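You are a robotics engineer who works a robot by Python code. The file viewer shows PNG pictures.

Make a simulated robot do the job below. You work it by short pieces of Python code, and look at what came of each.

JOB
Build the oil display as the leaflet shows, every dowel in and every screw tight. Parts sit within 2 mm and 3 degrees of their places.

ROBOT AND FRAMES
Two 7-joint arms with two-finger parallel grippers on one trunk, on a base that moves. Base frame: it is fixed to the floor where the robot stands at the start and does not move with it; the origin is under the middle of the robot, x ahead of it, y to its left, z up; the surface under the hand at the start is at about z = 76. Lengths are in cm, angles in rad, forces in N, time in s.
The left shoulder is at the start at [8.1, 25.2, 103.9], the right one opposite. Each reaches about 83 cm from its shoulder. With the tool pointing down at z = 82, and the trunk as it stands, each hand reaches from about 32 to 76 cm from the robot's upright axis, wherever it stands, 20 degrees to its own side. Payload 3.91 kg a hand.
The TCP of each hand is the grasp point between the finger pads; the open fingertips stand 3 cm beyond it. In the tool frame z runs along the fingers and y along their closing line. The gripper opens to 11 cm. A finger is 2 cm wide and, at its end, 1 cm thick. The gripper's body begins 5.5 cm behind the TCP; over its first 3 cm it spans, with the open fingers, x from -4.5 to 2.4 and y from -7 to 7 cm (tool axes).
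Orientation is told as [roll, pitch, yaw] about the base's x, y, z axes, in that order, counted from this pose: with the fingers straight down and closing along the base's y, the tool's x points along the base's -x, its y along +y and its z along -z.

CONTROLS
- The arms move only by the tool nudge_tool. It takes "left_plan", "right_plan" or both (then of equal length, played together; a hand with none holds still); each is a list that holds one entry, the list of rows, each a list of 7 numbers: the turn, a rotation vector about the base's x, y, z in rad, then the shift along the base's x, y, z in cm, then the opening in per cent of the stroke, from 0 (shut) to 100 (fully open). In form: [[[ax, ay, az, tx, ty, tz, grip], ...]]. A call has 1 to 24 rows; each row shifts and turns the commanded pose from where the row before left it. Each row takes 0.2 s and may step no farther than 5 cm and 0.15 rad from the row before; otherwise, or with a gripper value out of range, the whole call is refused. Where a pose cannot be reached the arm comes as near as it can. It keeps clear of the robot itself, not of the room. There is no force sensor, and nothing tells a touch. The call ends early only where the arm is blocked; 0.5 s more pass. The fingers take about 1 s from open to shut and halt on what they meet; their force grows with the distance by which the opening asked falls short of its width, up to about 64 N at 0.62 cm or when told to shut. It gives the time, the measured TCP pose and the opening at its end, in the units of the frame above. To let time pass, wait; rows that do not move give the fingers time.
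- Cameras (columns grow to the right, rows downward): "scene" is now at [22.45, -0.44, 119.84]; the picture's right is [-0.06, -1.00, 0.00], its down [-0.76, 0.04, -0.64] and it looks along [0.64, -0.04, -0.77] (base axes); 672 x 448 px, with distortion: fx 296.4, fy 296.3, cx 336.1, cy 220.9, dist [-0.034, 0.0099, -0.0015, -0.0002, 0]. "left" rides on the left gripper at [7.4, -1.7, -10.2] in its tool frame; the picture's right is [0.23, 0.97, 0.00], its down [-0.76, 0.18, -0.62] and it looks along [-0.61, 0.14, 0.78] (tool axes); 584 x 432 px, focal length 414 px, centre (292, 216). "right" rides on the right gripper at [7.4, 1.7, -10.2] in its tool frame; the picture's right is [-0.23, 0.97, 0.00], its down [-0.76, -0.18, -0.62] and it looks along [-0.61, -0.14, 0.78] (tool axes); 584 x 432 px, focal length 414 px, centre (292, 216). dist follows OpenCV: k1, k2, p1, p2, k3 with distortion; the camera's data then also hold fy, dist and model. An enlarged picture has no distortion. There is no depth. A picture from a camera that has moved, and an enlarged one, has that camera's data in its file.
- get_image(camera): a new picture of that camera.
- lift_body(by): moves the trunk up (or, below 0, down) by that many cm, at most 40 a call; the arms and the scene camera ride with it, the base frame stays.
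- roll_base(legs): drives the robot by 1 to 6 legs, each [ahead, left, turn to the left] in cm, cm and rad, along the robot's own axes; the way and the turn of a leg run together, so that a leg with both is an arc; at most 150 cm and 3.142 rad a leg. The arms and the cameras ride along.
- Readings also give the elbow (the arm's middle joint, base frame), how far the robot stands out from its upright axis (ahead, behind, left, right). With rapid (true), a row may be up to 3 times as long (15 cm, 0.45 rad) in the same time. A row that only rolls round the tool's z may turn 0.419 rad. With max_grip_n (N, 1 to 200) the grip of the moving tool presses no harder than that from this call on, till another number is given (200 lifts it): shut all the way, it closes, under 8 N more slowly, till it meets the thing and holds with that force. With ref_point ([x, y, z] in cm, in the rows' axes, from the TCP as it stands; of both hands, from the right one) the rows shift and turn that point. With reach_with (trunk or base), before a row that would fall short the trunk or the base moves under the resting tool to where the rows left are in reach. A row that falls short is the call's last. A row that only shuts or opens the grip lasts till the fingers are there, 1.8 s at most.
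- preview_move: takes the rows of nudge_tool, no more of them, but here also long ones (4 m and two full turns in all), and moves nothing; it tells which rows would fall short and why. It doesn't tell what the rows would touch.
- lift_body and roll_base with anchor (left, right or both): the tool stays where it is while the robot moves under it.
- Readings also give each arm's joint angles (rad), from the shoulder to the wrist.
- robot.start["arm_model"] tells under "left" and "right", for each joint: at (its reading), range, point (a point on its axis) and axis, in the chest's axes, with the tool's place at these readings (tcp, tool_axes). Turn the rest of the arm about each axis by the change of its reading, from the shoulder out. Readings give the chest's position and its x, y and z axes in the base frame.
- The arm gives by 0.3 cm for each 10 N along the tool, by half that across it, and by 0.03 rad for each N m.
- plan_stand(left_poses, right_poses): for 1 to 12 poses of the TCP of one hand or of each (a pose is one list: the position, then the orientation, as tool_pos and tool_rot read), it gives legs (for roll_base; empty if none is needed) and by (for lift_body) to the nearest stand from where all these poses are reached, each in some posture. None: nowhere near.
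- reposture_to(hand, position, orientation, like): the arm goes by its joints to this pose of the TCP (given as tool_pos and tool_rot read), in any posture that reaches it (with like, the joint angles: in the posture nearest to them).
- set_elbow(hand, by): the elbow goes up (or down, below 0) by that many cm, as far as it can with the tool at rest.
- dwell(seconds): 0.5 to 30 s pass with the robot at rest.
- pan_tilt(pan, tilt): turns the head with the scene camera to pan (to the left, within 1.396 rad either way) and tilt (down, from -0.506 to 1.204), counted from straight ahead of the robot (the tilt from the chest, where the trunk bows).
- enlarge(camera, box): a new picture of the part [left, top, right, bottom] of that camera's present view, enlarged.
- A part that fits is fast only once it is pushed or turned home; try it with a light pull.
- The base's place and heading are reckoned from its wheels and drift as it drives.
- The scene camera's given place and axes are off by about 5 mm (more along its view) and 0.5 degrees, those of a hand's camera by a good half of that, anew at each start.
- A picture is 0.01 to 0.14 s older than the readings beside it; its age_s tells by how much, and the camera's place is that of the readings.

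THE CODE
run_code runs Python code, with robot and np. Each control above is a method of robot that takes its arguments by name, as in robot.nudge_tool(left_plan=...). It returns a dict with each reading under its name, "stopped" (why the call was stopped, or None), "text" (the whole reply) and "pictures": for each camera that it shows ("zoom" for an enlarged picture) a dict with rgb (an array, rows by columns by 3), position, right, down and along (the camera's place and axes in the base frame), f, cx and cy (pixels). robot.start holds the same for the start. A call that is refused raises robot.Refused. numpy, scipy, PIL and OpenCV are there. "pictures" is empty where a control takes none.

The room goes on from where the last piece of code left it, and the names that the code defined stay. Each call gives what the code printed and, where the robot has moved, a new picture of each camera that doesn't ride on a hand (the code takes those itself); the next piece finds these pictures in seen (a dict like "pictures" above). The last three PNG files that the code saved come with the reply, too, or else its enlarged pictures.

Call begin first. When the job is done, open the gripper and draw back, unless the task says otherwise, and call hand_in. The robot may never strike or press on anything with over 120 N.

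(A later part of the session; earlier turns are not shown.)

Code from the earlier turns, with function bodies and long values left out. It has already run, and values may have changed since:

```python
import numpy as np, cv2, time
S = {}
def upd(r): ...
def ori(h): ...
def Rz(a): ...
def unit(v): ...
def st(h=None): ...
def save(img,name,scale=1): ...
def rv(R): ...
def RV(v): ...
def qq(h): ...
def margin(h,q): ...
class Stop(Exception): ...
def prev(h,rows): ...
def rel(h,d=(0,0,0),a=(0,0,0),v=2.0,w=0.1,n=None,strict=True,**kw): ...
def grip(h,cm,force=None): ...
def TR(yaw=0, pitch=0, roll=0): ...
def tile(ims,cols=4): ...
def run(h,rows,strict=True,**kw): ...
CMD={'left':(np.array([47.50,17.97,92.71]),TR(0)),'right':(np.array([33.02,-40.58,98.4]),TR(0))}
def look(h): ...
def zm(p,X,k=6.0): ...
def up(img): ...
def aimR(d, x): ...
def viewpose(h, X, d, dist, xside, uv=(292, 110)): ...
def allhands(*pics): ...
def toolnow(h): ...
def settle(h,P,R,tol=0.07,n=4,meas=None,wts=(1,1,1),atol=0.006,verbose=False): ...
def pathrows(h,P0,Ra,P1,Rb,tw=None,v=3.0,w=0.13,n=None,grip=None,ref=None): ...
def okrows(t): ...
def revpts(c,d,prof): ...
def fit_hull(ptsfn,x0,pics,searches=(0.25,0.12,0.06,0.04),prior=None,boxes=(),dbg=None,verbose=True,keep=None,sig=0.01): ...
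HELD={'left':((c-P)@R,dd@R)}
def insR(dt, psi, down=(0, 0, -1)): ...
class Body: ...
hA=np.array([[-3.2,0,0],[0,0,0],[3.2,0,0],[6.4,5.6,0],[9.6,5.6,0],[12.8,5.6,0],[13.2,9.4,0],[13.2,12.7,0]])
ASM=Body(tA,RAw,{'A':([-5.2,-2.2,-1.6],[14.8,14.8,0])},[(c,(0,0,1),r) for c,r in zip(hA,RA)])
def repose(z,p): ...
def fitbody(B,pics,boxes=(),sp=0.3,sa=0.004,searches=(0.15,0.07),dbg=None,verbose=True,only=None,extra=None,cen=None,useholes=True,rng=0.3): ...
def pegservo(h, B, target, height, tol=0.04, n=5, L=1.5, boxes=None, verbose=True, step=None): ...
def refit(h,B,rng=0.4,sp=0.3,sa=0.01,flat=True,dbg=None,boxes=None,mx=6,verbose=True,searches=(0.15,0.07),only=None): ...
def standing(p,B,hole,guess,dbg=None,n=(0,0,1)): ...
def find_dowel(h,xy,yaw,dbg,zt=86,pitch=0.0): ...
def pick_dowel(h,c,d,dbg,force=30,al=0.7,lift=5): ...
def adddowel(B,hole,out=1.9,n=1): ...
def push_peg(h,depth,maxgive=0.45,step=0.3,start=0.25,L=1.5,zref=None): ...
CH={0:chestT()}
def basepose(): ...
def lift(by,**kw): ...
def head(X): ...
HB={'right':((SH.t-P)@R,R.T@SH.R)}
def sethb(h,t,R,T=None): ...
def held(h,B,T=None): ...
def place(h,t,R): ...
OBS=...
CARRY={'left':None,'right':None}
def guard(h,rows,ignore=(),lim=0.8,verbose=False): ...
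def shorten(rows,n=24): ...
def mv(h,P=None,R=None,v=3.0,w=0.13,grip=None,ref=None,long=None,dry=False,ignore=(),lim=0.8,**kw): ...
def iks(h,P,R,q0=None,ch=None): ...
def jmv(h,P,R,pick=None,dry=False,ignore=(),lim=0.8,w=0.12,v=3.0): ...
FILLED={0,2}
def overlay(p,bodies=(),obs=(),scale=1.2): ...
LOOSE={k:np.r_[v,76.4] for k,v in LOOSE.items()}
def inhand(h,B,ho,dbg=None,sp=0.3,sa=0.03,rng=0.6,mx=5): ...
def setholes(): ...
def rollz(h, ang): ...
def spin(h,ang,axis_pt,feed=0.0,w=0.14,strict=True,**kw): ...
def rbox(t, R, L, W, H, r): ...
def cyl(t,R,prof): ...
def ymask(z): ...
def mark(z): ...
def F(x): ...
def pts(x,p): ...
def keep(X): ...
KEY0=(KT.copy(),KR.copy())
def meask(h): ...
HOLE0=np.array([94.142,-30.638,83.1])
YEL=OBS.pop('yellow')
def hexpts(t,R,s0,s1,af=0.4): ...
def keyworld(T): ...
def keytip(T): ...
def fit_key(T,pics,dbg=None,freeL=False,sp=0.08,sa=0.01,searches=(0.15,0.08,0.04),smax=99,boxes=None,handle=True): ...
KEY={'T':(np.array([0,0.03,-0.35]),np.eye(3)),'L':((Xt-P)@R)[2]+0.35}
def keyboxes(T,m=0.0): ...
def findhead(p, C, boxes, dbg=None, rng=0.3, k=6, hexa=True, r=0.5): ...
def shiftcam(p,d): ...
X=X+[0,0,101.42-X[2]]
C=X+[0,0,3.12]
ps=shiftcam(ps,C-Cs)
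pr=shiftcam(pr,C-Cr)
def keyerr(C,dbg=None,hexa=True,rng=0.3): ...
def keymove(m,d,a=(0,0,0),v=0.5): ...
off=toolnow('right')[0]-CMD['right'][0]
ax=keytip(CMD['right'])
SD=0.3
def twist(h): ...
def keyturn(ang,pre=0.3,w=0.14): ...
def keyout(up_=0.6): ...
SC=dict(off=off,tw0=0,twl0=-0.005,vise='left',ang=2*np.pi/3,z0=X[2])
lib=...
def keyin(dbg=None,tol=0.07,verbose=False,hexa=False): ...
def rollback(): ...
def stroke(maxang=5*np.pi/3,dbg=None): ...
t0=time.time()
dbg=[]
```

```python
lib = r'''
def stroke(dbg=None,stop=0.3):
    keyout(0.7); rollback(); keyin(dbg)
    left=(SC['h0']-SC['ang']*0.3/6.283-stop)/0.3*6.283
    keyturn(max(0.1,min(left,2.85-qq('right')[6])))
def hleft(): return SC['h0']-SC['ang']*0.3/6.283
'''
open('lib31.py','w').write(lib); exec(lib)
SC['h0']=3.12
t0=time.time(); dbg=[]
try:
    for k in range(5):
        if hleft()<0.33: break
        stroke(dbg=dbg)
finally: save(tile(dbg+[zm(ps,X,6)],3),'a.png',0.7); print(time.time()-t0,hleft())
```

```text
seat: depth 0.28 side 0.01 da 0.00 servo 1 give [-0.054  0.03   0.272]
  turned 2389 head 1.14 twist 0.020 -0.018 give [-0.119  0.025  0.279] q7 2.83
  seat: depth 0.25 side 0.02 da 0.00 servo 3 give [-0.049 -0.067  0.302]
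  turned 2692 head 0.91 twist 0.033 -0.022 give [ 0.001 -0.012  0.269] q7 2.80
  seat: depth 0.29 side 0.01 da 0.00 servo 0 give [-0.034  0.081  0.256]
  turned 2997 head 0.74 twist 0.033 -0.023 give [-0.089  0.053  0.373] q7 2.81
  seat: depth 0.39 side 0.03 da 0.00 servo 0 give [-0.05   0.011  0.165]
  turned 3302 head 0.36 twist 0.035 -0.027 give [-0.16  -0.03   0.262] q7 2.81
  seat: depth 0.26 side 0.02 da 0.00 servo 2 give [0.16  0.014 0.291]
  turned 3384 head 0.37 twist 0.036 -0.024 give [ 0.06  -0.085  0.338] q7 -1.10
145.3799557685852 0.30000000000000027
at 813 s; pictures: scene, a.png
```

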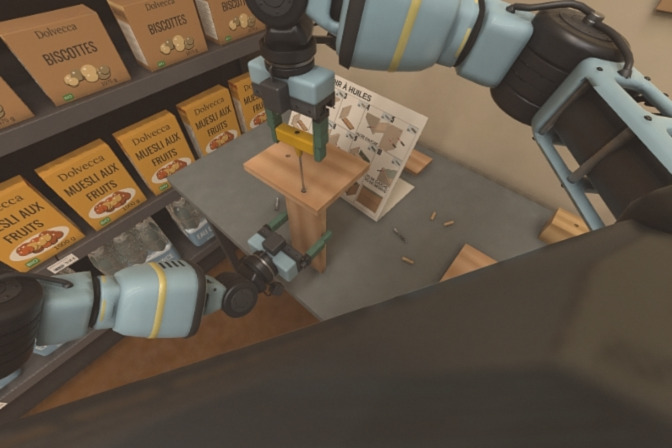

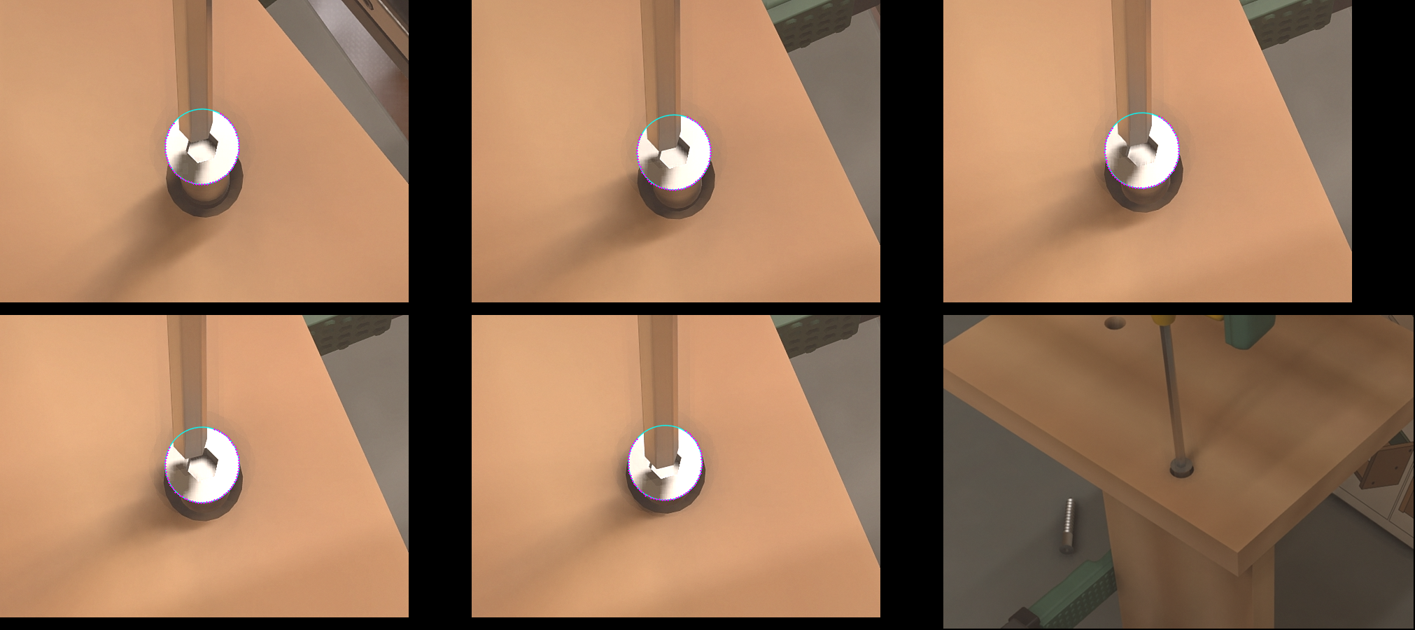

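```python
t0=time.time(); dbg=[]
def creep(step,lim,until=-0.25):
    while hleft()>until:
        if qq('right')[6]+step>2.88: keyout(0.7); rollback(); keyin(dbg)
        keyturn(step)
        if SC['tw']>lim: return True
    return False
creep(np.radians(40),0.05,0.1) or creep(np.radians(15),0.05)
print(hleft(),time.time()-t0)
m=keyerr(SC['C'],dbg,hexa=False); save(tile(dbg+[zm(ps,X,6)],3),'a.png',0.8)
```

```text
turned 3424 head 0.25 twist 0.034 -0.026 give [ 0.005 -0.014  0.212] q7 -0.40
  turned 3464 head 0.28 twist 0.039 -0.025 give [0.109 0.003 0.364] q7 0.29
  turned 3504 head 0.23 twist 0.040 -0.026 give [-0.007 -0.     0.278] q7 0.99
  turned 3544 head 0.16 twist 0.034 -0.025 give [-0.009  0.066  0.266] q7 1.70
  turned 3584 head 0.16 twist 0.034 -0.028 give [-0.007  0.012  0.332] q7 2.40
  seat: depth 0.32 side 0.00 da 0.00 servo 0 give [ 0.017 -0.028  0.23 ]
  turned 3624 head 0.03 twist 0.041 -0.028 give [-0.066 -0.099  0.226] q7 -2.24
  turned 3639 head 0.12 twist 0.038 -0.030 give [-0.108 -0.021  0.399] q7 -1.97
  turned 3654 head 0.11 twist 0.038 -0.029 give [-0.064 -0.178  0.308] q7 -1.71
  turned 3669 head 0.07 twist 0.037 -0.030 give [ 0.021 -0.104  0.272] q7 -1.45
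  turned 3684 head 0.06 twist 0.033 -0.031 give [ 0.014 -0.126  0.304] q7 -1.19
  turned 3699 head 0.05 twist 0.035 -0.031 give [-0.058 -0.121  0.3  ] q7 -0.93
  turned 3714 head 0.09 twist 0.034 -0.029 give [ 0.048 -0.075  0.349] q7 -0.67
  turned 3729 head 0.07 twist 0.035 -0.031 give [ 0.003 -0.132  0.297] q7 -0.41
  turned 3744 head 0.06 twist 0.032 -0.031 give [-0.037 -0.094  0.301] q7 -0.14
  turned 3759 head 0.10 twist 0.041 -0.031 give [ 0.027 -0.156  0.353] q7 0.11
  turned 3774 head 0.06 twist 0.037 -0.032 give [-0.081 -0.091  0.27 ] q7 0.38
  turned 3789 head -0.05 twist 0.036 -0.032 give [-0.063 -0.04   0.207] q7 0.65
  turned 3804 head -0.05 twist 0.065 -0.045 give [-0.036 -0.042  0.317] q7 0.88
-0.0500103226982076 70.56952452659607
at 838 s; pictures: scene, a.png
```

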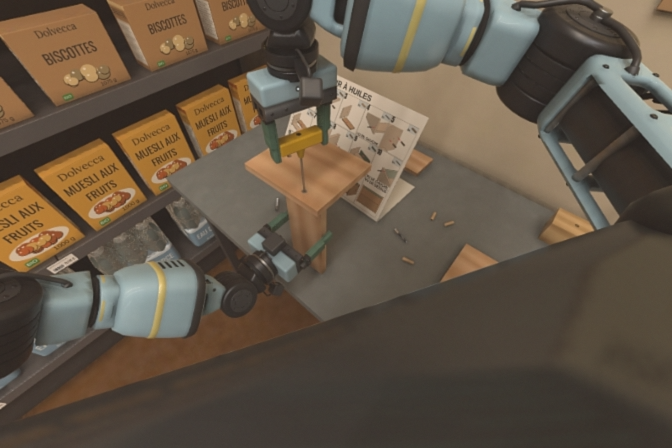

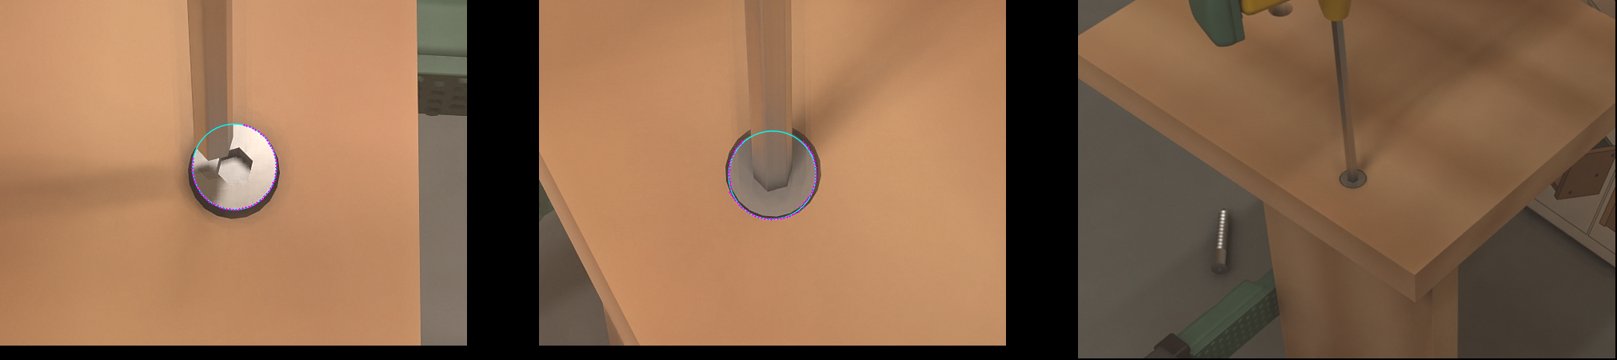

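```python
def boardyaw():
    z=zm(ps,X+[3,5,0],2.5); B=Body(ASM.t,ASM.R,{'A':ASM.parts['A']})
    t,R=fitbody(B,[z],keyboxes(toolnow('right'))+allhands(),sp=0.5,sa=(0.01,0.01,0.2),rng=0.8,searches=(0.8,0.4,0.15),cen=X,verbose=False); return rv(R@ASM.R.T)[2]
print('board',boardyaw())
for k in range(5):
    keyturn(np.radians(3)); print('     board %.3f'%boardyaw(),fitbody.q)
    if SC['tw']>0.088: break
```

```text
board -0.04627516838874358
  turned 3807 head 0.03 twist 0.066 -0.051 give [-0.063 -0.082  0.381] q7 0.93
     board -0.051 0.9413407821229051
  turned 3810 head -0.03 twist 0.066 -0.054 give [ 0.    -0.151  0.241] q7 0.99
     board -0.056 0.952513966480447
  turned 3813 head -0.04 twist 0.077 -0.059 give [-0.017 -0.183  0.294] q7 1.03
     board -0.061 0.9436619718309859
  turned 3816 head -0.01 twist 0.080 -0.063 give [ 0.05  -0.081  0.334] q7 1.07
     board -0.068 0.9408450704225352
  turned 3819 head 0.01 twist 0.081 -0.067 give [ 0.009 -0.164  0.318] q7 1.13
     board -0.075 0.9405099150141643
at 841 s; pictures: scene, 2117_zoom.png, 2123_zoom.png, 2129_zoom.png
```

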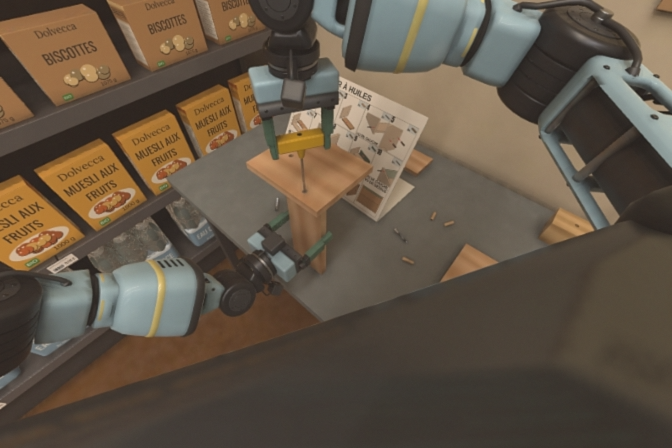

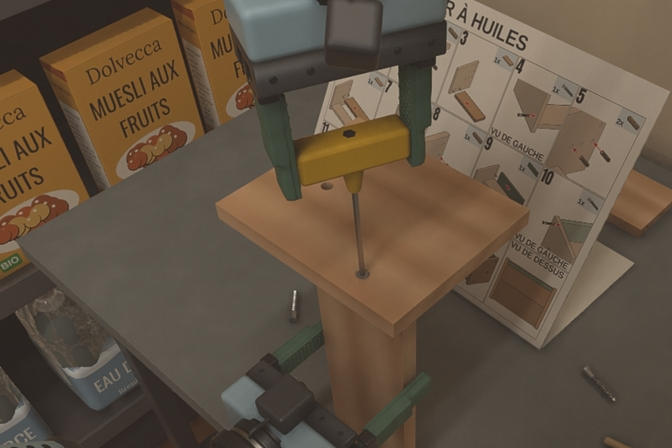

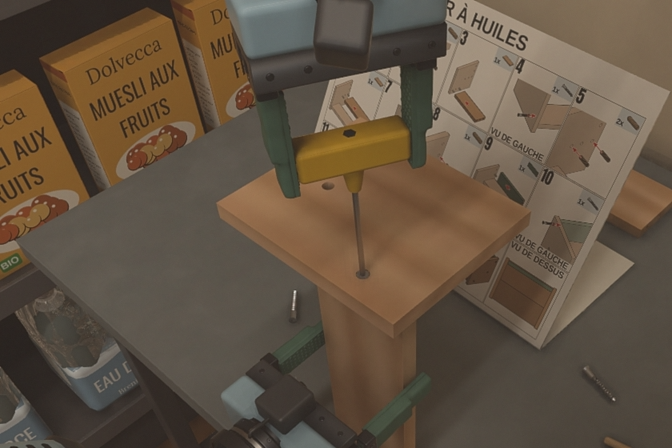

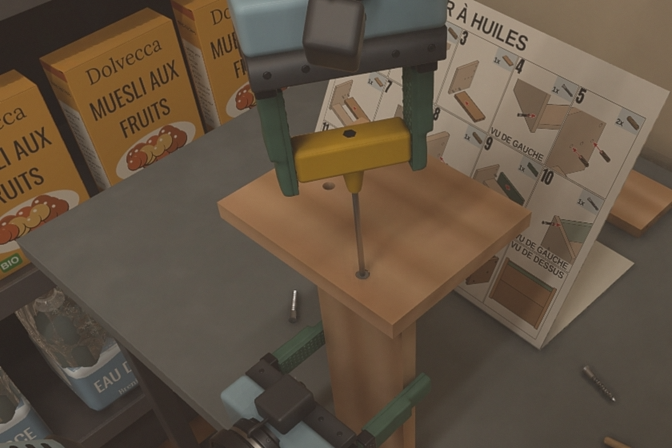

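```python
last=SC['twl']
for k in range(4):
    keyturn(np.radians(3)); print('     board %.3f'%boardyaw())
    if SC['tw']>0.097 or SC['twl']>last+0.002: break
    last=SC['twl']
spin('right',SC['tw']-SC['twl']+0.02,keytip(CMD['right']),w=0.05); print(twist('right'),twist('left'))
rel('right',(0,0,2.5),v=0.3); dbg=[]
m=keyerr(SC['C']*[1,1,0]+[0,0,X[2]],dbg)
save(tile([dbg[0],up(m['z']),zm(ps,X,6),up(look('left'))],2),'a.png')
```

```text
turned 3822 head -0.02 twist 0.089 -0.072 give [-0.039 -0.095  0.277] q7 1.17
     board -0.082
  turned 3825 head -0.04 twist 0.094 -0.075 give [-0.002 -0.108  0.277] q7 1.22
     board -0.089
  turned 3828 head -0.03 twist 0.098 -0.078 give [-0.067 -0.11   0.319] q7 1.27
     board -0.098
0.012063003762318484 -0.01088230196650074
at 846 s; pictures: scene, a.png
```

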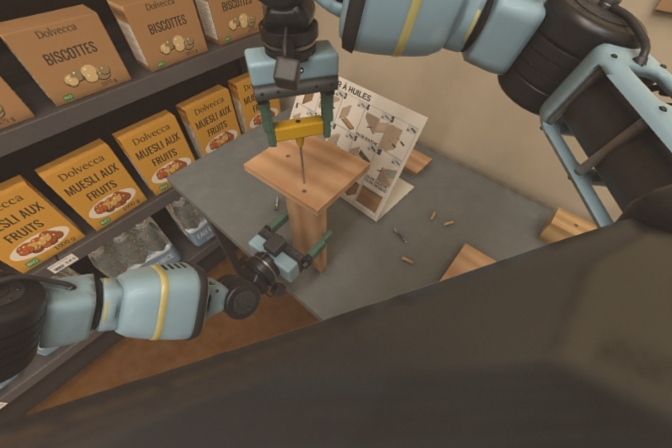

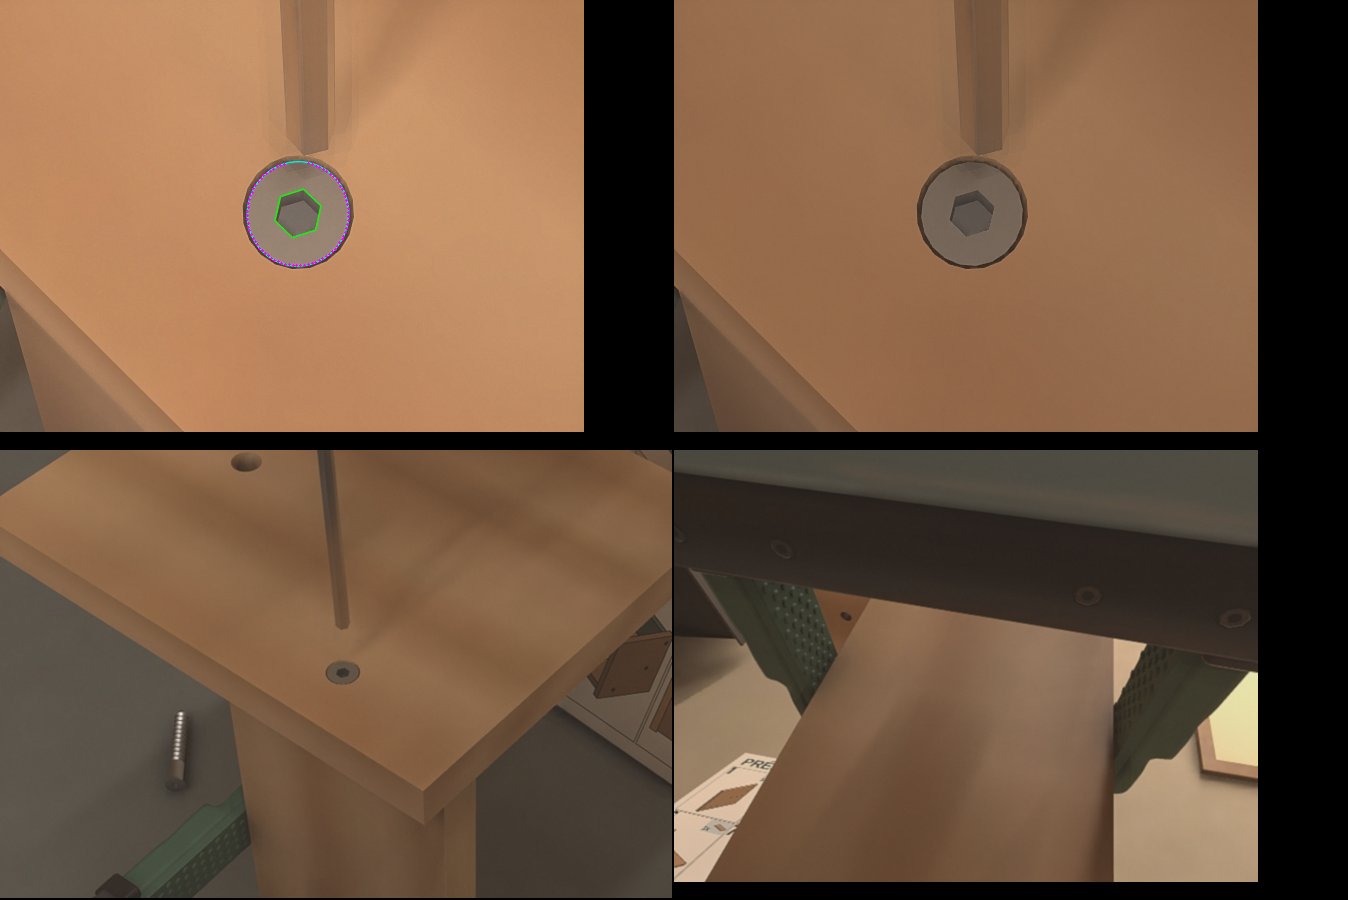

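```python
lib = r'''
def key_return(dbg):
    global HOLE0
    rel('right',(0,0,4)); yaw=np.arctan2(-CMD['right'][1][1,0],-CMD['right'][1][0,0]); rollz('right',qq('right')[6]-0.3)
    Rk=TR(np.arctan2(-KEY0[1][1,0],-KEY0[1][0,0]),0); tt=keytip((np.zeros(3),Rk))
    mv('right',[68,-14,max(CMD['right'][0][2]-2,108)],Rk,long=False); mv('right',[84,-27,104],Rk); mv('right',HOLE0+[0,0,3]-tt,Rk,v=2)
    for k in range(4):
        p=look('right'); T=p['tool']; z=zm(p,HOLE0,5); d_=[]
        x=fit_hull(lambda x,p:[revpts(HOLE0+np.r_[x,0],[0,0,-1],[(0,0.5)])],np.zeros(2),[z],(0.4,0.2,0.1,0.04),prior=lambda x:x/0.4,boxes=keyboxes(T),dbg=d_,verbose=False); Hc=HOLE0+np.r_[x,0]
        e=Hc+[0,0,1.0]-keytip(T); print('  hole',x,'err',e,'q %.2f'%fit_hull.q)
        if fit_hull.q<0.7: dbg.append(up(d_[0])); raise Stop('holder hole not found')
        if np.hypot(*e[:2])<0.09 and abs(e[2])<0.3: break
        rel('right',e*(1 if k==0 else 0.7),v=1)
    dbg.append(up(d_[0])); HOLE0=Hc
    off=T[0]-CMD['right'][0]
    rel('right',(0,0,-2.0),v=0.5); g=toolnow('right')[0]-CMD['right'][0]-off
    if g[2]>0.3: raise Stop('key meets the block %s'%g)
    rel('right',(0,0,76.72-keytip(toolnow('right'))[2]),v=0.6); T=toolnow('right'); print('  tip',keytip(T),'give',T[0]-CMD['right'][0]-off)
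    grip('right',11); mv('right',CMD['right'][0]+[0,0,8],v=2); OBS['yellow']=YEL
    p=look('right'); dbg.append(up(p))
'''
open('lib32.py','w').write(lib); exec(lib)
dbg=[]
try: key_return(dbg)
finally: save(tile(dbg,2),'a.png'); st('right')
```

```text
hole [-0.082 -0.145] err [-0.325 -0.441 -0.922] q 0.64
right [94.44, -30.27, 97.87] [-0.001, -0.001, 1.541] gap 7.52 q [1.655, 1.421, -1.773, 0.876, 1.754, -1.332, -1.107] elb [65.52, -40.3, 123.68]
Traceback (most recent call last):
  File "code107", line 25, in <module>
    try: key_return(dbg)
         ~~~~~~~~~~^^^^^
Stop: holder hole not found
at 855 s; pictures: scene, a.png
```

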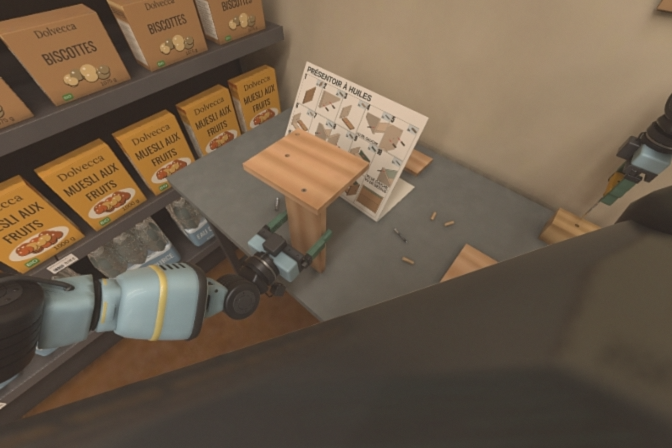

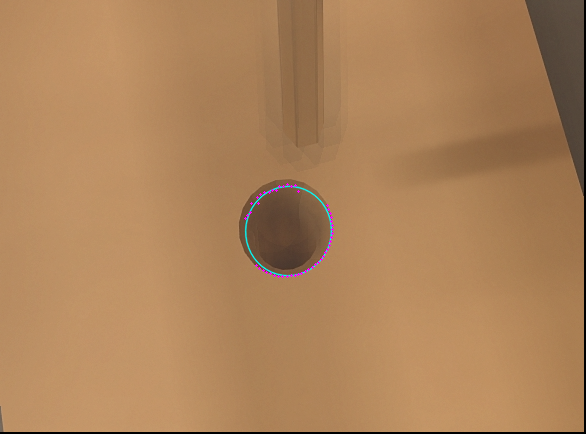

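```python
print(CMD['right'][0],toolnow('right')[0],CMD['left'][0],toolnow('left')[0],S['chest position'])
lib = r'''
def resync(h,tol=0.25):
    P,R=toolnow(h); d=P-CMD[h][0]; a=rv(R@CMD[h][1].T)
    if np.linalg.norm(d)>tol or np.linalg.norm(a)>0.012: CMD[h]=(P,R); print('  resync',h,d,a)
def key_over(dbg):
    rel('right',(0,0,4)); rollz('right',qq('right')[6]-0.3); resync('right')
    Rk=TR(np.arctan2(-KEY0[1][1,0],-KEY0[1][0,0]),0); tt=keytip((np.zeros(3),Rk))
    mv('right',[68,-14,max(CMD['right'][0][2]-2,108)],Rk,long=False); mv('right',[84,-27,104],Rk); resync('right'); mv('right',HOLE0+[0,0,3]-tt,Rk,v=2)
def key_in_block(dbg):
    global HOLE0
    for k in range(4):
        p=look('right'); T=p['tool']; d_=[]
        Hc,_,q,_=findhead(p,HOLE0,keyboxes(T),d_,rng=0.6 if k==0 else 0.25,k=5,hexa=False,r=0.54)
        e=Hc+[0,0,1.0]-keytip(T); print('  hole',Hc-HOLE0,'err',e,'q %.2f'%q)
        if q<0.7: dbg+=d_; raise Stop('holder hole not found')
        HOLE0=Hc
        if np.hypot(*e[:2])<0.1 and abs(e[2])<0.3: break
        rel('right',e*(1 if k==0 else 0.7),v=1)
    dbg+=d_; off=T[0]-CMD['right'][0]
    rel('right',(0,0,-2.0),v=0.5); g=toolnow('right')[0]-CMD['right'][0]-off
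    if g[2]>0.3: raise Stop('key meets the block %s'%g)
    rel('right',(0,0,76.75-keytip(toolnow('right'))[2]),v=0.6); T=toolnow('right'); print('  tip',keytip(T),'give',T[0]-CMD['right'][0]-off)
    grip('right',11); resync('right'); mv('right',CMD['right'][0]+[0,0,8],v=2); OBS['yellow']=YEL
    dbg.append(up(look('right')))
'''
open('lib32.py','w').write(lib); exec(lib)
dbg=[]
try: resync('right'); key_in_block(dbg)
finally: save(tile(dbg,2),'a.png'); st('right')
```

```text
[ 94.236 -30.562  98.906] [ 94.448 -30.29   97.828] [45.033 18.984 90.208] [45.276 19.036 90.75 ] [12.19, -17.3, 125.14]
  resync right [ 0.212  0.272 -1.077] [ 0.002 -0.002  0.016]
  hole [-0.105 -0.101  0.   ] err [-0.348 -0.398 -0.922] q 1.00
  hole [0.015 0.028 0.   ] err [ 0.091  0.287 -0.043] q 1.00
  hole [-0.017 -0.026  0.   ] err [0.029 0.041 0.1  ] q 1.00
  tip [ 93.969 -30.69   76.858] give [-0.016  0.101  0.073]
right [94.06, -30.66, 97.69] [-0.001, -0.001, 1.541] gap 11.01 q [1.592, 1.438, -1.7, 0.901, 1.735, -1.332, -1.096] elb [65.65, -41.15, 123.18]
at 862 s; pictures: scene, a.png
```

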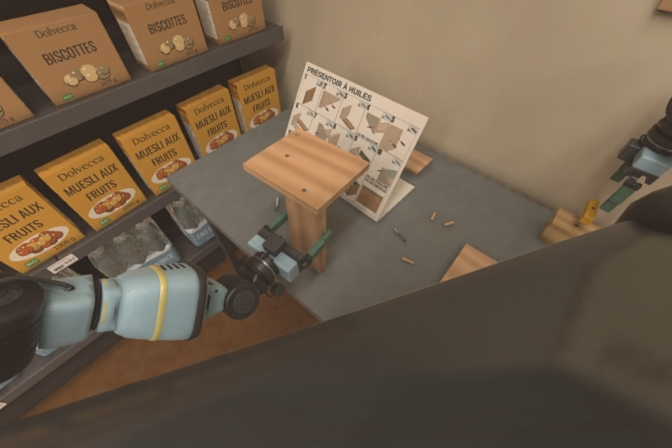

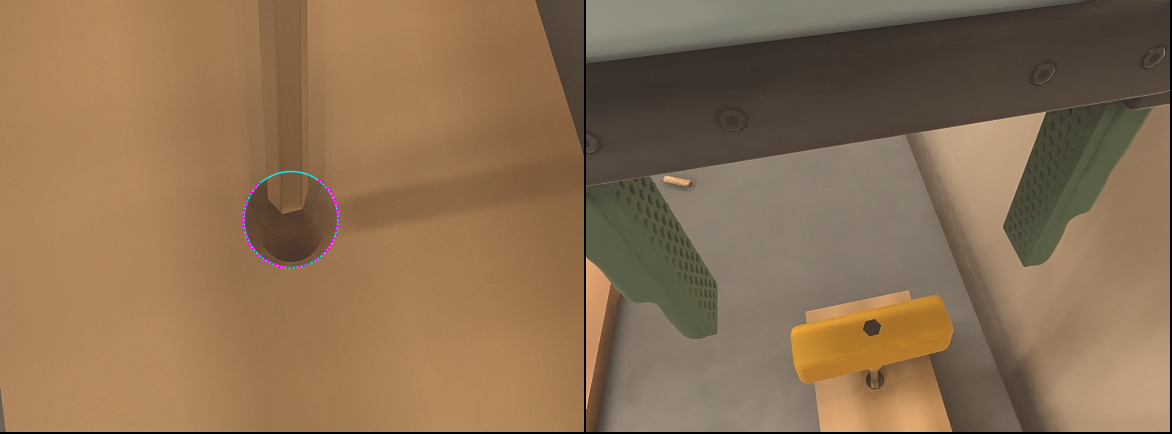

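```python
mv('right',[80,-26,104],TR(1.3,0.2)); mv('right',[68,-22,104],TR(1.2,0.2))
def chat(k):
    b=basepose(); R,t=CH[k]; Q=Rz(b[2]); return Q@R,Q@(t-[0.16,-0.16,0])+[b[0],b[1],0]
def upR(az): w=np.array([np.cos(az),np.sin(az),0]); return np.stack([np.cross(w,[0,0,1]),w,[0,0,1]],1)
for org,az in (((50,20),-0.6),((49,22),-0.4),((49,18),-0.5)):
    B=Body([*org,77.62],upR(az),ASM.parts); w=B.R[:,1]
    for k in (10,20):
        out=[]
        for h,P,R in (('left',B.W([0,-1.3,9]),aimR(w,[0,0,1])),('right',B.W([9.6,5.6+2.3,13]),aimR(-w,[0,0,1])),('right',B.W([9.6,5.6+2.3,13]),aimR(-w,[0,0,-1])),('right',B.W([9.6,5.6,28]),TR(1,0))):
            s=iks(h,P,R,ch=chat(k)); out.append(max([round(margin(h,q).min(),2) for q in s]+[-1]))
        print(org,az,k,out)
```

```text
(50, 20) -0.6 10 [np.float64(0.67), np.float64(0.5), np.float64(0.68), np.float64(0.27)]
(50, 20) -0.6 20 [-1, np.float64(0.44), np.float64(0.84), np.float64(0.49)]
(49, 22) -0.4 10 [np.float64(0.78), np.float64(0.45), np.float64(0.85), np.float64(0.27)]
(49, 22) -0.4 20 [np.float64(0.42), np.float64(0.46), np.float64(0.5), np.float64(0.49)]
(49, 18) -0.5 10 [np.float64(0.76), np.float64(0.4), np.float64(0.71), np.float64(0.27)]
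(49, 18) -0.5 20 [np.float64(0.43), np.float64(0.48), np.float64(0.41), np.float64(0.48)]
at 865 s; pictures: scene
```

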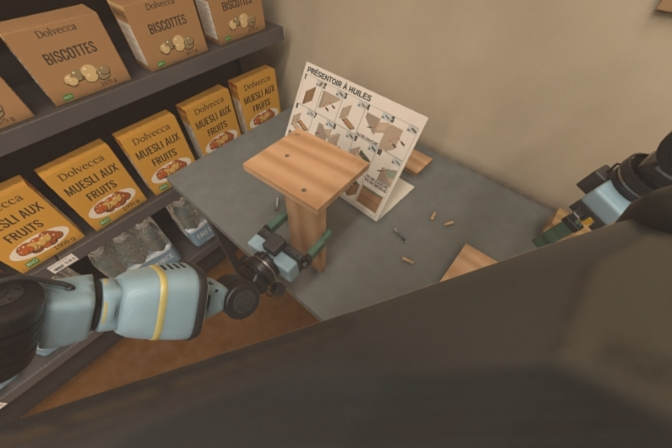

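```python
lib = r'''
def upR(az): w=np.array([np.cos(az),np.sin(az),0]); return np.stack([np.cross(w,[0,0,1]),w,[0,0,1]],1)
def flip(h,tw,w=0.07):
    P1,R1=CMD[h]; rows=pathrows(h,P1,R1,P1,R1@Rz(tw),tw=tw,w=w)
    m=prev(h,shorten(rows)); g=guard(h,rows,verbose=True,lim=1.5)
    if not okrows(m) or g: raise Stop('%s %s'%(m,g))
    run(h,rows); held(h,ASM); st(h)
def level(R):
    z=np.array([0,0,np.sign(R[2,2])]); x=unit([R[0,0],R[1,0],0]); return np.stack([x,np.cross(z,x),z],1)
def setdown(h,B,xy,Rb,ztop,pre=0.3):
    P,R=place(h,[xy[0],xy[1],ztop],Rb)
    mv(h,P+[0,0,1.2],R,v=1.5,w=0.07,ignore=[('load','table')]); settle(h,P+[0,0,0.8],R,tol=0.15,atol=0.006,n=3)
    off=toolnow(h)[0]-CMD[h][0]; rel(h,(0,0,-0.8-pre),v=0.2); g=toolnow(h)[0]-CMD[h][0]-off; held(h,B); print('set down, give',g,'origin',B.t,'tilt',B.R[:2,2])
'''
open('lib33.py','w').write(lib); exec(lib)
rel('left',(0,0,2),v=0.4); resync('left'); held('left',ASM)
Pv,Rv=viewpose('right',ASM.W([3,5,0]),[np.cos(1.9),np.sin(1.9),-0.8],34,[0,0,-1],uv=(292,115)); mv('right',Pv,Rv)
dbg=[]; T,p=inhand('left',ASM,'right',dbg); sethb('left',ASM.t,ASM.R,T); print(HB['left'])
save(tile([up(i) for i in dbg],3),'a.png',0.7)
mv('right',[70,-20,104],TR(1.2,0.2))
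mv('left',CMD['left'][0]+[0,0,7],v=1.5); flip('left',-np.pi)
P,R=place('left',[49,18,77.62],upR(-0.5)); mv('left',P+[0,0,6],R,v=1.5,w=0.06)
setdown('left',ASM,(49,18),upR(-0.5),77.62,pre=0.1)
```

```text
resync left [ 0.146 -0.023  0.326] [ 0.    -0.    -0.003]
fitbody segs 16 holes 3 med 0.0028 inl 0.99 x [-0.004  0.04  -0.014 -0.051  0.113  0.207] sd [0.003 0.006 0.004]
  slip [0.307 0.128 0.142] [-0.004  0.04  -0.014] tilt [-0.054 -0.002]
(array([-9.068,  0.014,  1.718]), array([[ 0.003,  0.052,  0.999],
       [ 1.   , -0.013, -0.003],
       [ 0.012,  0.999, -0.052]]))
clear [(5.2, 'load', 'table', 30), (7.2, 'load', 'leaflet', 34), (11.0, 'load', 'ownarm', 44), (13.0, 'camera', 'table', 0), (15.8, 'body', 'table', 28)] q [ 0.877  0.377 -1.241  1.681  2.468  0.183  1.446]
left [45.12, 18.88, 99.49] [-0.95, 1.565, 2.216] gap 9.57 q [0.89, 0.382, -1.26, 1.682, 2.428, 0.194, 1.494] elb [-4.25, 21.38, 100.97]
set down, give [0.022 0.037 0.059] origin [49.085 17.936 77.637] tilt [-0.003  0.002]
at 891 s; pictures: scene, a.png
```

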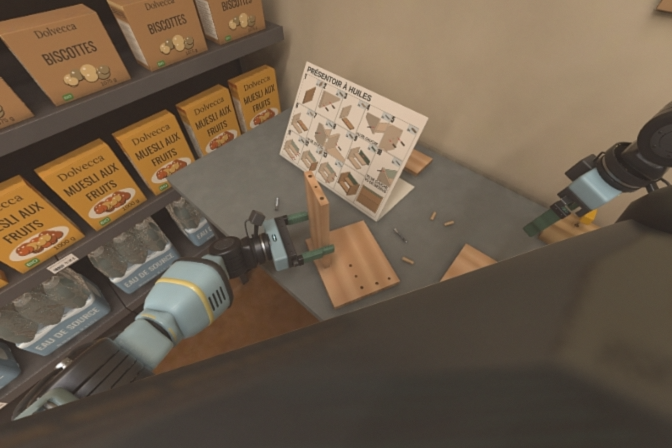

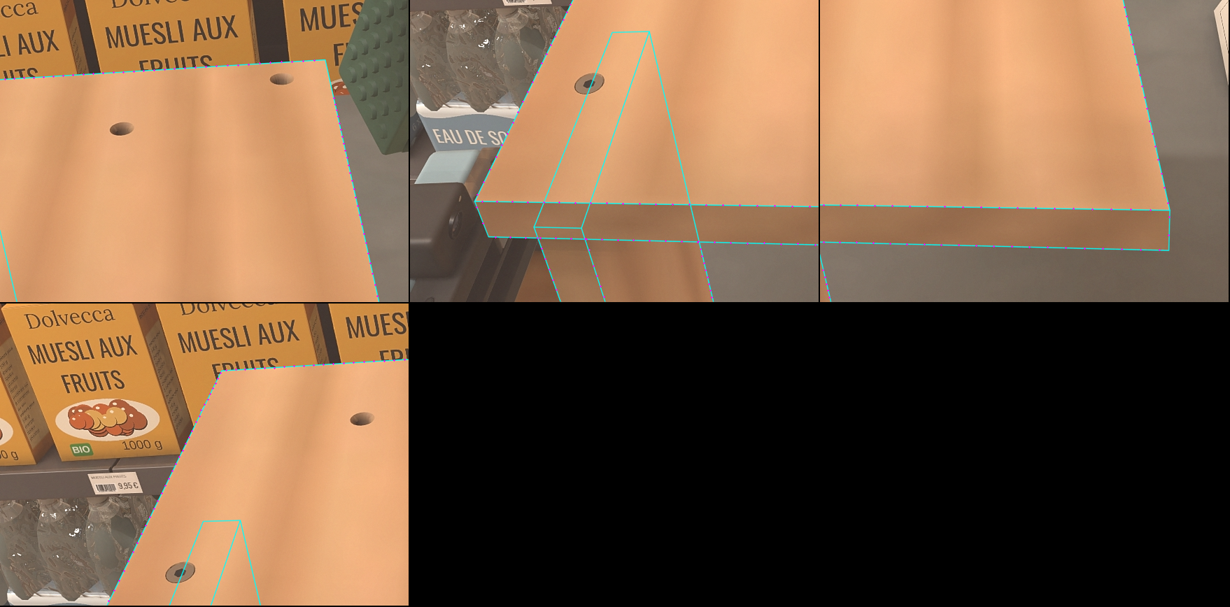

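```python
grip('left',11); CARRY['left']=None; resync('left'); rel('left',-7*ASM.R[:,1],v=1.5)
mv('left',CMD['left'][0]+[-3,3,16]); lift(-10); head([55,8,78])
Pv,Rv=viewpose('right',ASM.W([8,6,1]),[np.cos(2.4),np.sin(2.4),-1.0],30,[0,0,-1],uv=(292,115)); mv('right',Pv,Rv)
pr=refit('right',ASM,rng=0.6,sp=0.5,sa=0.02); st()
dbg=[]
try:
    mv('right',[70,-6,90],TR(1.0,0.1)); c,d=find_dowel('right',LOOSE['d4'],0.6,dbg)
    if d[0]<0: d=-d
    print(d)
finally: save(tile([up(pr)]+dbg,2),'a.png')
```

```text
chest [14.87, -13.05, 114.77] bow 0.245 [-40.2, 11.2]
fitbody segs 25 holes 7 med 0.0040 inl 0.99 x [ 0.002  0.004  0.001  0.01  -0.098  0.003] sd [0.003 0.003 0.003]
left [38.68, 24.76, 92.77] [-0.031, 1.517, 2.596] gap 11.0 q [1.004, 0.454, -0.714, 1.7, 1.963, -0.841, 1.95] elb [-6.88, 23.99, 88.41]
right [58.51, 1.3, 92.42] [0.1, -0.36, 2.4] gap 11.01 q [1.162, 1.162, -0.661, 2.126, 1.632, -1.56, -0.602] elb [68.34, -31.78, 103.88]
dowel at [79.567 -3.608 76.424] [-0.867  0.498  0.   ] L 3.15 W 0.88 q 1.00
[ 0.867 -0.498 -0.   ]
at 905 s; pictures: scene, a.png
```

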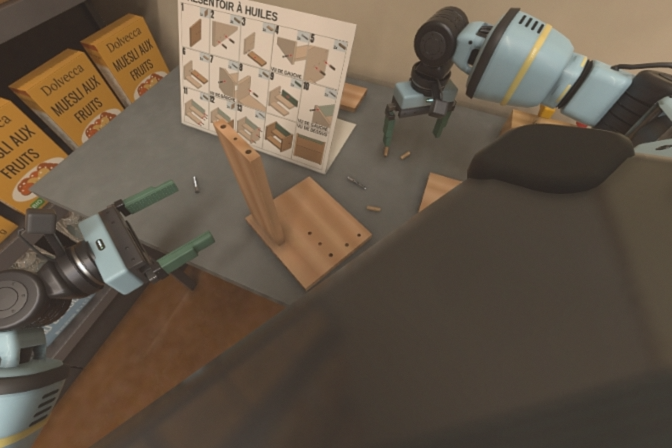

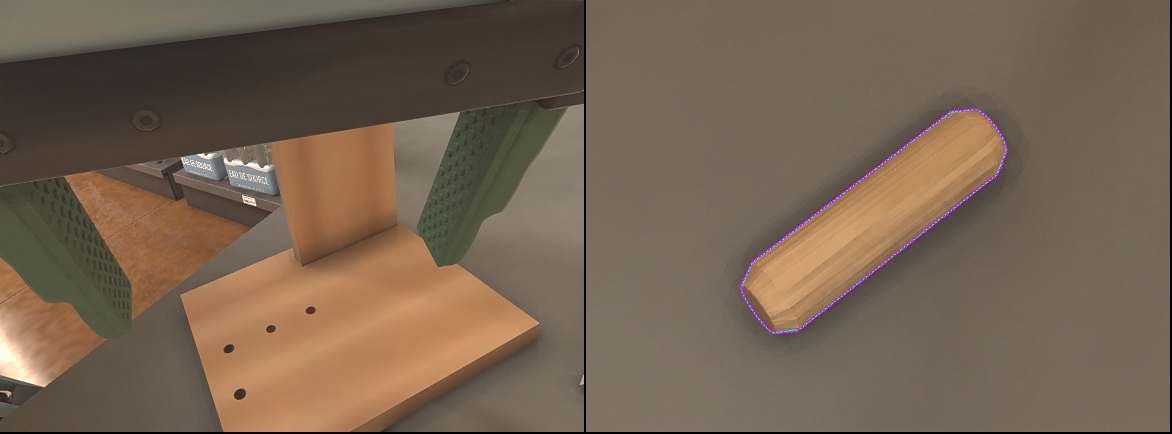

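```python
lib = r'''
def bring_dowel(h,X,psi,via,dbg,B=None,pick=None):
    B=B or ASM; ct,dt=HELD[h]; tip=ct+1.5*dt; Ri=insR(dt,psi)
    jmv(h,np.array(via,float)-Ri@tip,Ri,pick=pick)
    mv(h,X+[0,0,5]-Ri@tip,Ri); resync(h); mv(h,X+[0,0,1.2]-Ri@tip,Ri,v=2,lim=0.5); st(h)
    e,p=pegservo(h,B,X,0.25,tol=0.055,n=5); dbg.append(overlay(p,[B]))
    if np.hypot(*e[:2])>0.09: raise Stop('servo poor')
    return e
def stick_dowel(h,e,dbg,depth=0.6):
    dep,g=push_peg(h,depth,start=0.25-e[2])
    if dep<0.25: rel(h,(0,0,g[2]+1)); raise Stop('dowel did not enter')
    rel(h,(0,0,max(0,g[2]-0.2))); grip(h,2.5); rel(h,-3*CMD[h][1][:,2]+[0,0,3]); resync(h)
'''
open('lib34.py','w').write(lib); exec(lib)
dbg=[]
try:
    pick_dowel('right',c,d,dbg,lift=8); LOOSE.pop('d4')
    e=bring_dowel('right',ASM.W(hA[3]),1.8,[60,-6,88],dbg)
    ps=look('scene'); dbg.append(zm(ps,ASM.W(hA[3])+[0,0,1],6))
finally: save(tile(dbg,3),'a.png',0.8)
```

```text
at grasp, err [ 0.037  0.009 -0.058]
gap 0.61 held (array([0.032, 0.043, 3.349]), array([-0.759, -0.027,  0.65 ])) q 0.99
jmv right [ 1.31  1.95 -1.42  2.41  2.17 -0.26  2.11] -> [ 1.14  1.96 -1.3   2.4   2.4  -0.22  1.89]
right [51.58, 6.88, 82.36] [0.04, 0.862, -1.291] gap 0.65 q [-0.731, 2.36, 0.278, 2.299, 2.531, 0.604, 2.162] elb [69.19, -17.79, 119.94]
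  peg err [-0.109  0.05  -0.847] tilt [-0.001 -0.   ] q 0.99 nh 0 [ 0.041  0.013 -0.026]
  peg err [ 0.047 -0.001 -0.043] tilt [ 0.002 -0.   ] q 1.00 nh 0 [-0.022  0.016  0.009]
at 924 s; pictures: scene, a.png
```

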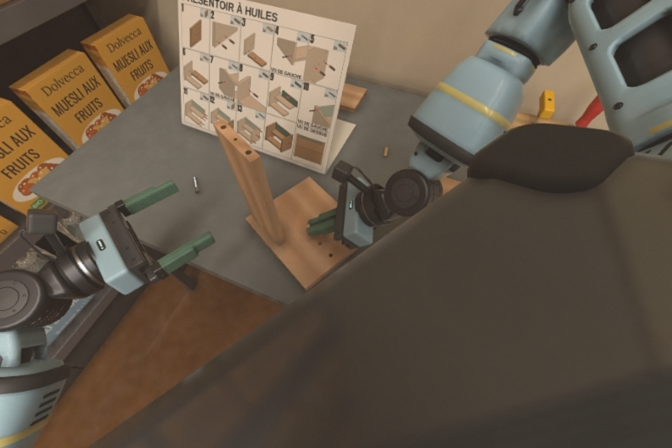

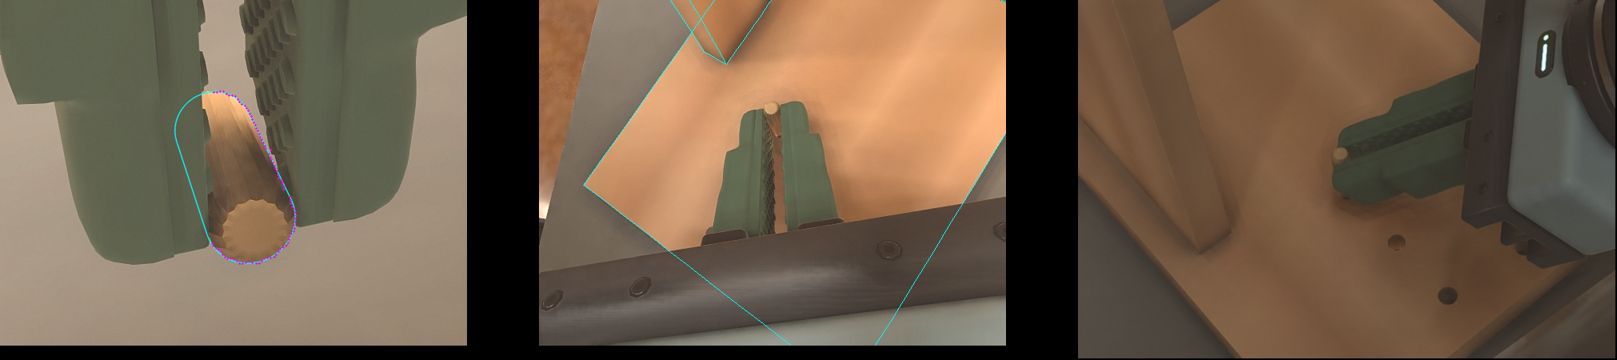

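```python
lib = r'''
def press(h,X,R,top,home,maxgive=1.55,ignore=()):
    zt=R[:,2]; Pp=X+[0,0,top+0.4+1.04*abs(R[2,0])+0.8*abs(R[2,1])]-zt*3.05
    mv(h,Pp+[0,0,2],R,ref=(0,0,3),ignore=ignore); resync(h); mv(h,Pp,R,v=1,ignore=['tip']+list(ignore)); settle(h,Pp,R,tol=0.1,atol=0.015,n=2)
    off=toolnow(h)[0]-CMD[h][0]
    for k in range(16):
        s=0.6 if k<2 else 0.3; rel(h,(0,0,-s),v=0.2); P,Rn=toolnow(h); g=P-CMD[h][0]-off; zz=(P+Rn[:,2]*3.05)[2]-X[2]
        if g[2]>maxgive or zz<home-0.5: break
    print('pressed to %.2f'%zz,'give',g)
    rel(h,(0,0,g[2]+0.5),v=0.5); rel(h,(0,0,3)); resync(h)
def inspect(h,holes,az,dbg,guess=(1.9,2.3),el=-0.9,dist=24,B=None,pick=None,j=False):
    B=B or ASM; X=np.mean([B.W(c) for c in holes],0); Pv,Rv=viewpose(h,X+[0,0,1],[np.cos(az),np.sin(az),el],dist,[0,0,-1],uv=(292,110)); grip(h,11)
    (jmv(h,Pv,Rv,pick=pick) if j else mv(h,Pv,Rv)); p=refit(h,B); d_=[]; o=[standing(p,B,c,guess,d_) for c in holes]; dbg+=[up(i) for i in d_]; return o
NORM=lambda q:q[5]<0 and q[4]>0
'''
open('lib35.py','w').write(lib); exec(lib)
dbg=[]
try:
    stick_dowel('right',e,dbg); FILLED.add(3); setholes(); adddowel(ASM,hA[3],2.5)
    rel('right',(0,0,4)); o=inspect('right',[hA[3]],2.0,dbg,guess=(2.3,2.6),j=True,pick=NORM); st('right')
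    grip('right',0,60)
    press('right',ASM.W(hA[3]),TR(2.2,0.2),o[0],1.9)
    inspect('right',[hA[3]],2.0,dbg,guess=(1.9,2.2))
finally: save(tile(dbg,3),'a.png',0.8)
```

```text
depth 0.18 give [0.044 0.084 0.015]
  depth 0.37 give [-0.009 -0.053  0.123]
  depth 0.50 give [0.04  0.023 0.287]
  depth 0.65 give [0.046 0.07  0.426]
jmv right [-0.3   2.49  0.15  2.27  2.07 -0.15 -0.32] -> [-0.41  2.21  0.39  2.26  1.66 -0.45 -0.03]
fitbody segs 27 holes 2 med 0.0024 inl 0.99 x [ 0.001  0.002 -0.004 -0.089  0.136 -0.001] sd [0.003 0.003 0.003]
stands out 2.32 axis [ 0.003 -0.003 -1.   ] q 0.95
right [54.3, 4.01, 88.17] [0.095, -0.425, 2.0] gap 11.02 q [-0.408, 2.213, 0.393, 2.258, 1.665, -0.449, -0.028] elb [68.39, -24.14, 125.12]
  resync right [ 0.182  0.304 -0.064] [-0.005 -0.003 -0.001]
pressed to 1.81 give [-0.042  0.002  1.612]
fitbody segs 26 holes 2 med 0.0030 inl 0.99 x [ 0.002  0.003 -0.     0.03  -0.001  0.041] sd [0.003 0.003 0.004]
stands out 1.90 axis [ 0.    -0.003 -1.   ] q 0.92
at 952 s; pictures: scene, a.png
```

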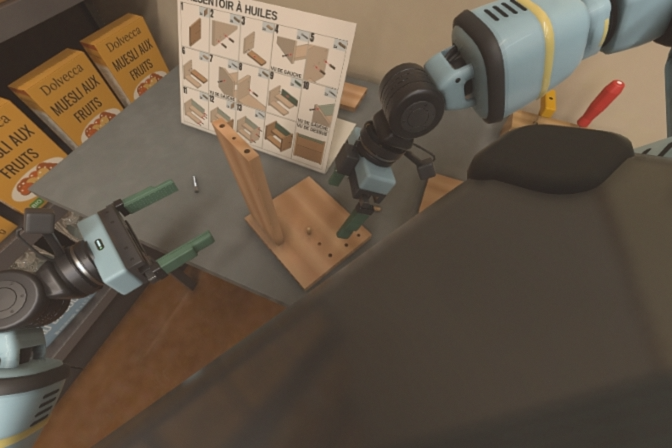

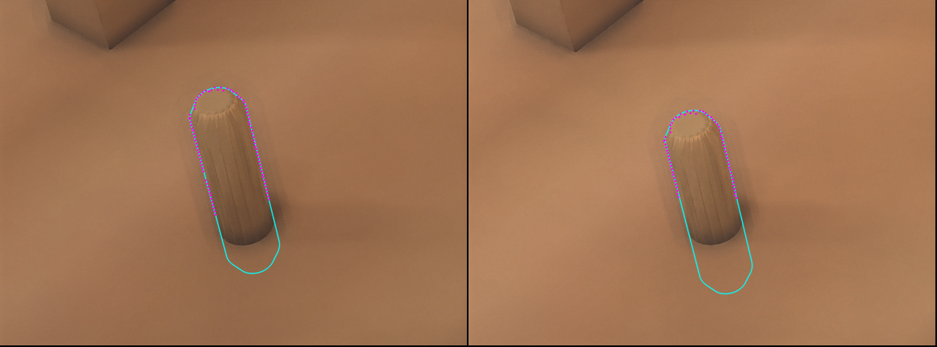

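```python
def elbow(h,by):
    r=upd(robot.set_elbow(hand=h,by=by)); resync(h); print('elbow',S[h+'_elbow'],qq(h),r['stopped'])
mv('right',[66,-6,92],TR(1.2,0.1)); elbow('right',-15)
dbg=[]
try:
    c,d=find_dowel('right',LOOSE['d3'],0.6,dbg)
    if d[0]<0: d=-d
    pick_dowel('right',c,d,dbg,lift=8); LOOSE.pop('d3')
    e=bring_dowel('right',ASM.W(hA[5]),1.9,[60,-8,88],dbg,pick=lambda q:q[4]<0 and q[5]>0)
    stick_dowel('right',e,dbg); FILLED.add(5); setholes(); adddowel(ASM,hA[5],2.5)
    rel('right',(0,0,4)); o=inspect('right',[hA[5]],2.0,dbg,guess=(2.3,2.6),j=True,pick=NORM); st('right')
    grip('right',0,60)
    press('right',ASM.W(hA[5]),TR(2.2,0.05),o[0],1.9)
    inspect('right',[hA[5],hA[3]],2.4,dbg,guess=(1.9,2.2),dist=27)
finally: save(tile(dbg,3),'a.png',0.8)
```

```text
elbow [67.68, -38.41, 115.01] [-0.466  1.665  0.812  2.248  1.482 -1.349  0.557] None
dowel at [79.278  1.089 76.423] [-0.991 -0.136  0.   ] L 3.23 W 0.82 q 1.00
at grasp, err [ 0.088 -0.028 -0.004]
gap 0.61 held (array([0.022, 0.02 , 3.337]), array([-0.739, -0.033,  0.672])) q 0.82
jmv right [-0.45  0.9   0.87  2.38 -1.42  1.08 -0.79] -> [-0.42  0.87  0.84  2.37 -1.43  1.13 -0.81]
  resync right [ 0.062 -0.172 -0.214] [-0.004  0.003  0.004]
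right [48.4, 1.48, 82.58] [0.056, 0.83, -1.174] gap 0.62 q [0.138, 0.902, -0.204, 2.44, -2.279, 0.897, -0.22] elb [56.52, -42.56, 93.03]
  peg err [ 0.16   0.229 -0.818] tilt [0.002 0.005] q 0.93 nh 1 [ 0.001 -0.019  0.033]
  peg err [-0.064 -0.105 -0.139] tilt [0.002 0.004] q 1.00 nh 1 [ 0.006 -0.002  0.006]
  peg err [ 0.006  0.01  -0.012] tilt [0.002 0.005] q 1.00 nh 1 [ 0.001 -0.02   0.012]
  depth 0.16 give [-0.067  0.173  0.078]
  depth 0.44 give [-0.001  0.145  0.091]
  depth 0.42 give [-0.064  0.199  0.402]
  depth 0.77 give [-0.039  0.039  0.357]
jmv right [-0.22  2.39  0.05  2.47  1.12 -0.18  0.54] -> [ 0.51  1.06 -0.33  2.42 -1.96  1.37  3.01]
fitbody segs 25 holes 4 med 0.0022 inl 1.00 x [ 0.001  0.005 -0.005 -0.128  0.021 -0.028] sd [0.002 0.004 0.004]
stands out 2.42 axis [-0.002 -0.002 -1.   ] q 0.98
right [50.83, -1.61, 84.43] [0.104, -0.427, 1.997] gap 11.01 q [0.506, 1.058, -0.33, 2.421, -1.965, 1.367, 3.011] elb [63.17, -37.71, 96.8]
  resync right [-0.125 -0.095 -3.96 ] [-0.007 -0.     0.004]
pressed to 1.20 give [-0.048  0.031  0.141]
  resync right [ 0.403  0.563 -2.426] [0.016 0.014 0.007]
fitbody segs 8 holes 0 med 0.0060 inl 0.86 x [ 0.001  0.001 -0.026 -0.124  0.197  0.084] sd [0.01  0.012 0.02 ]
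stands out 2.13 axis [-0.012 -0.028 -1.   ] q 0.67
stands out 2.30 axis [-0.014 -0.017 -1.   ] q 0.13
at 1006 s; pictures: scene, a.png
```

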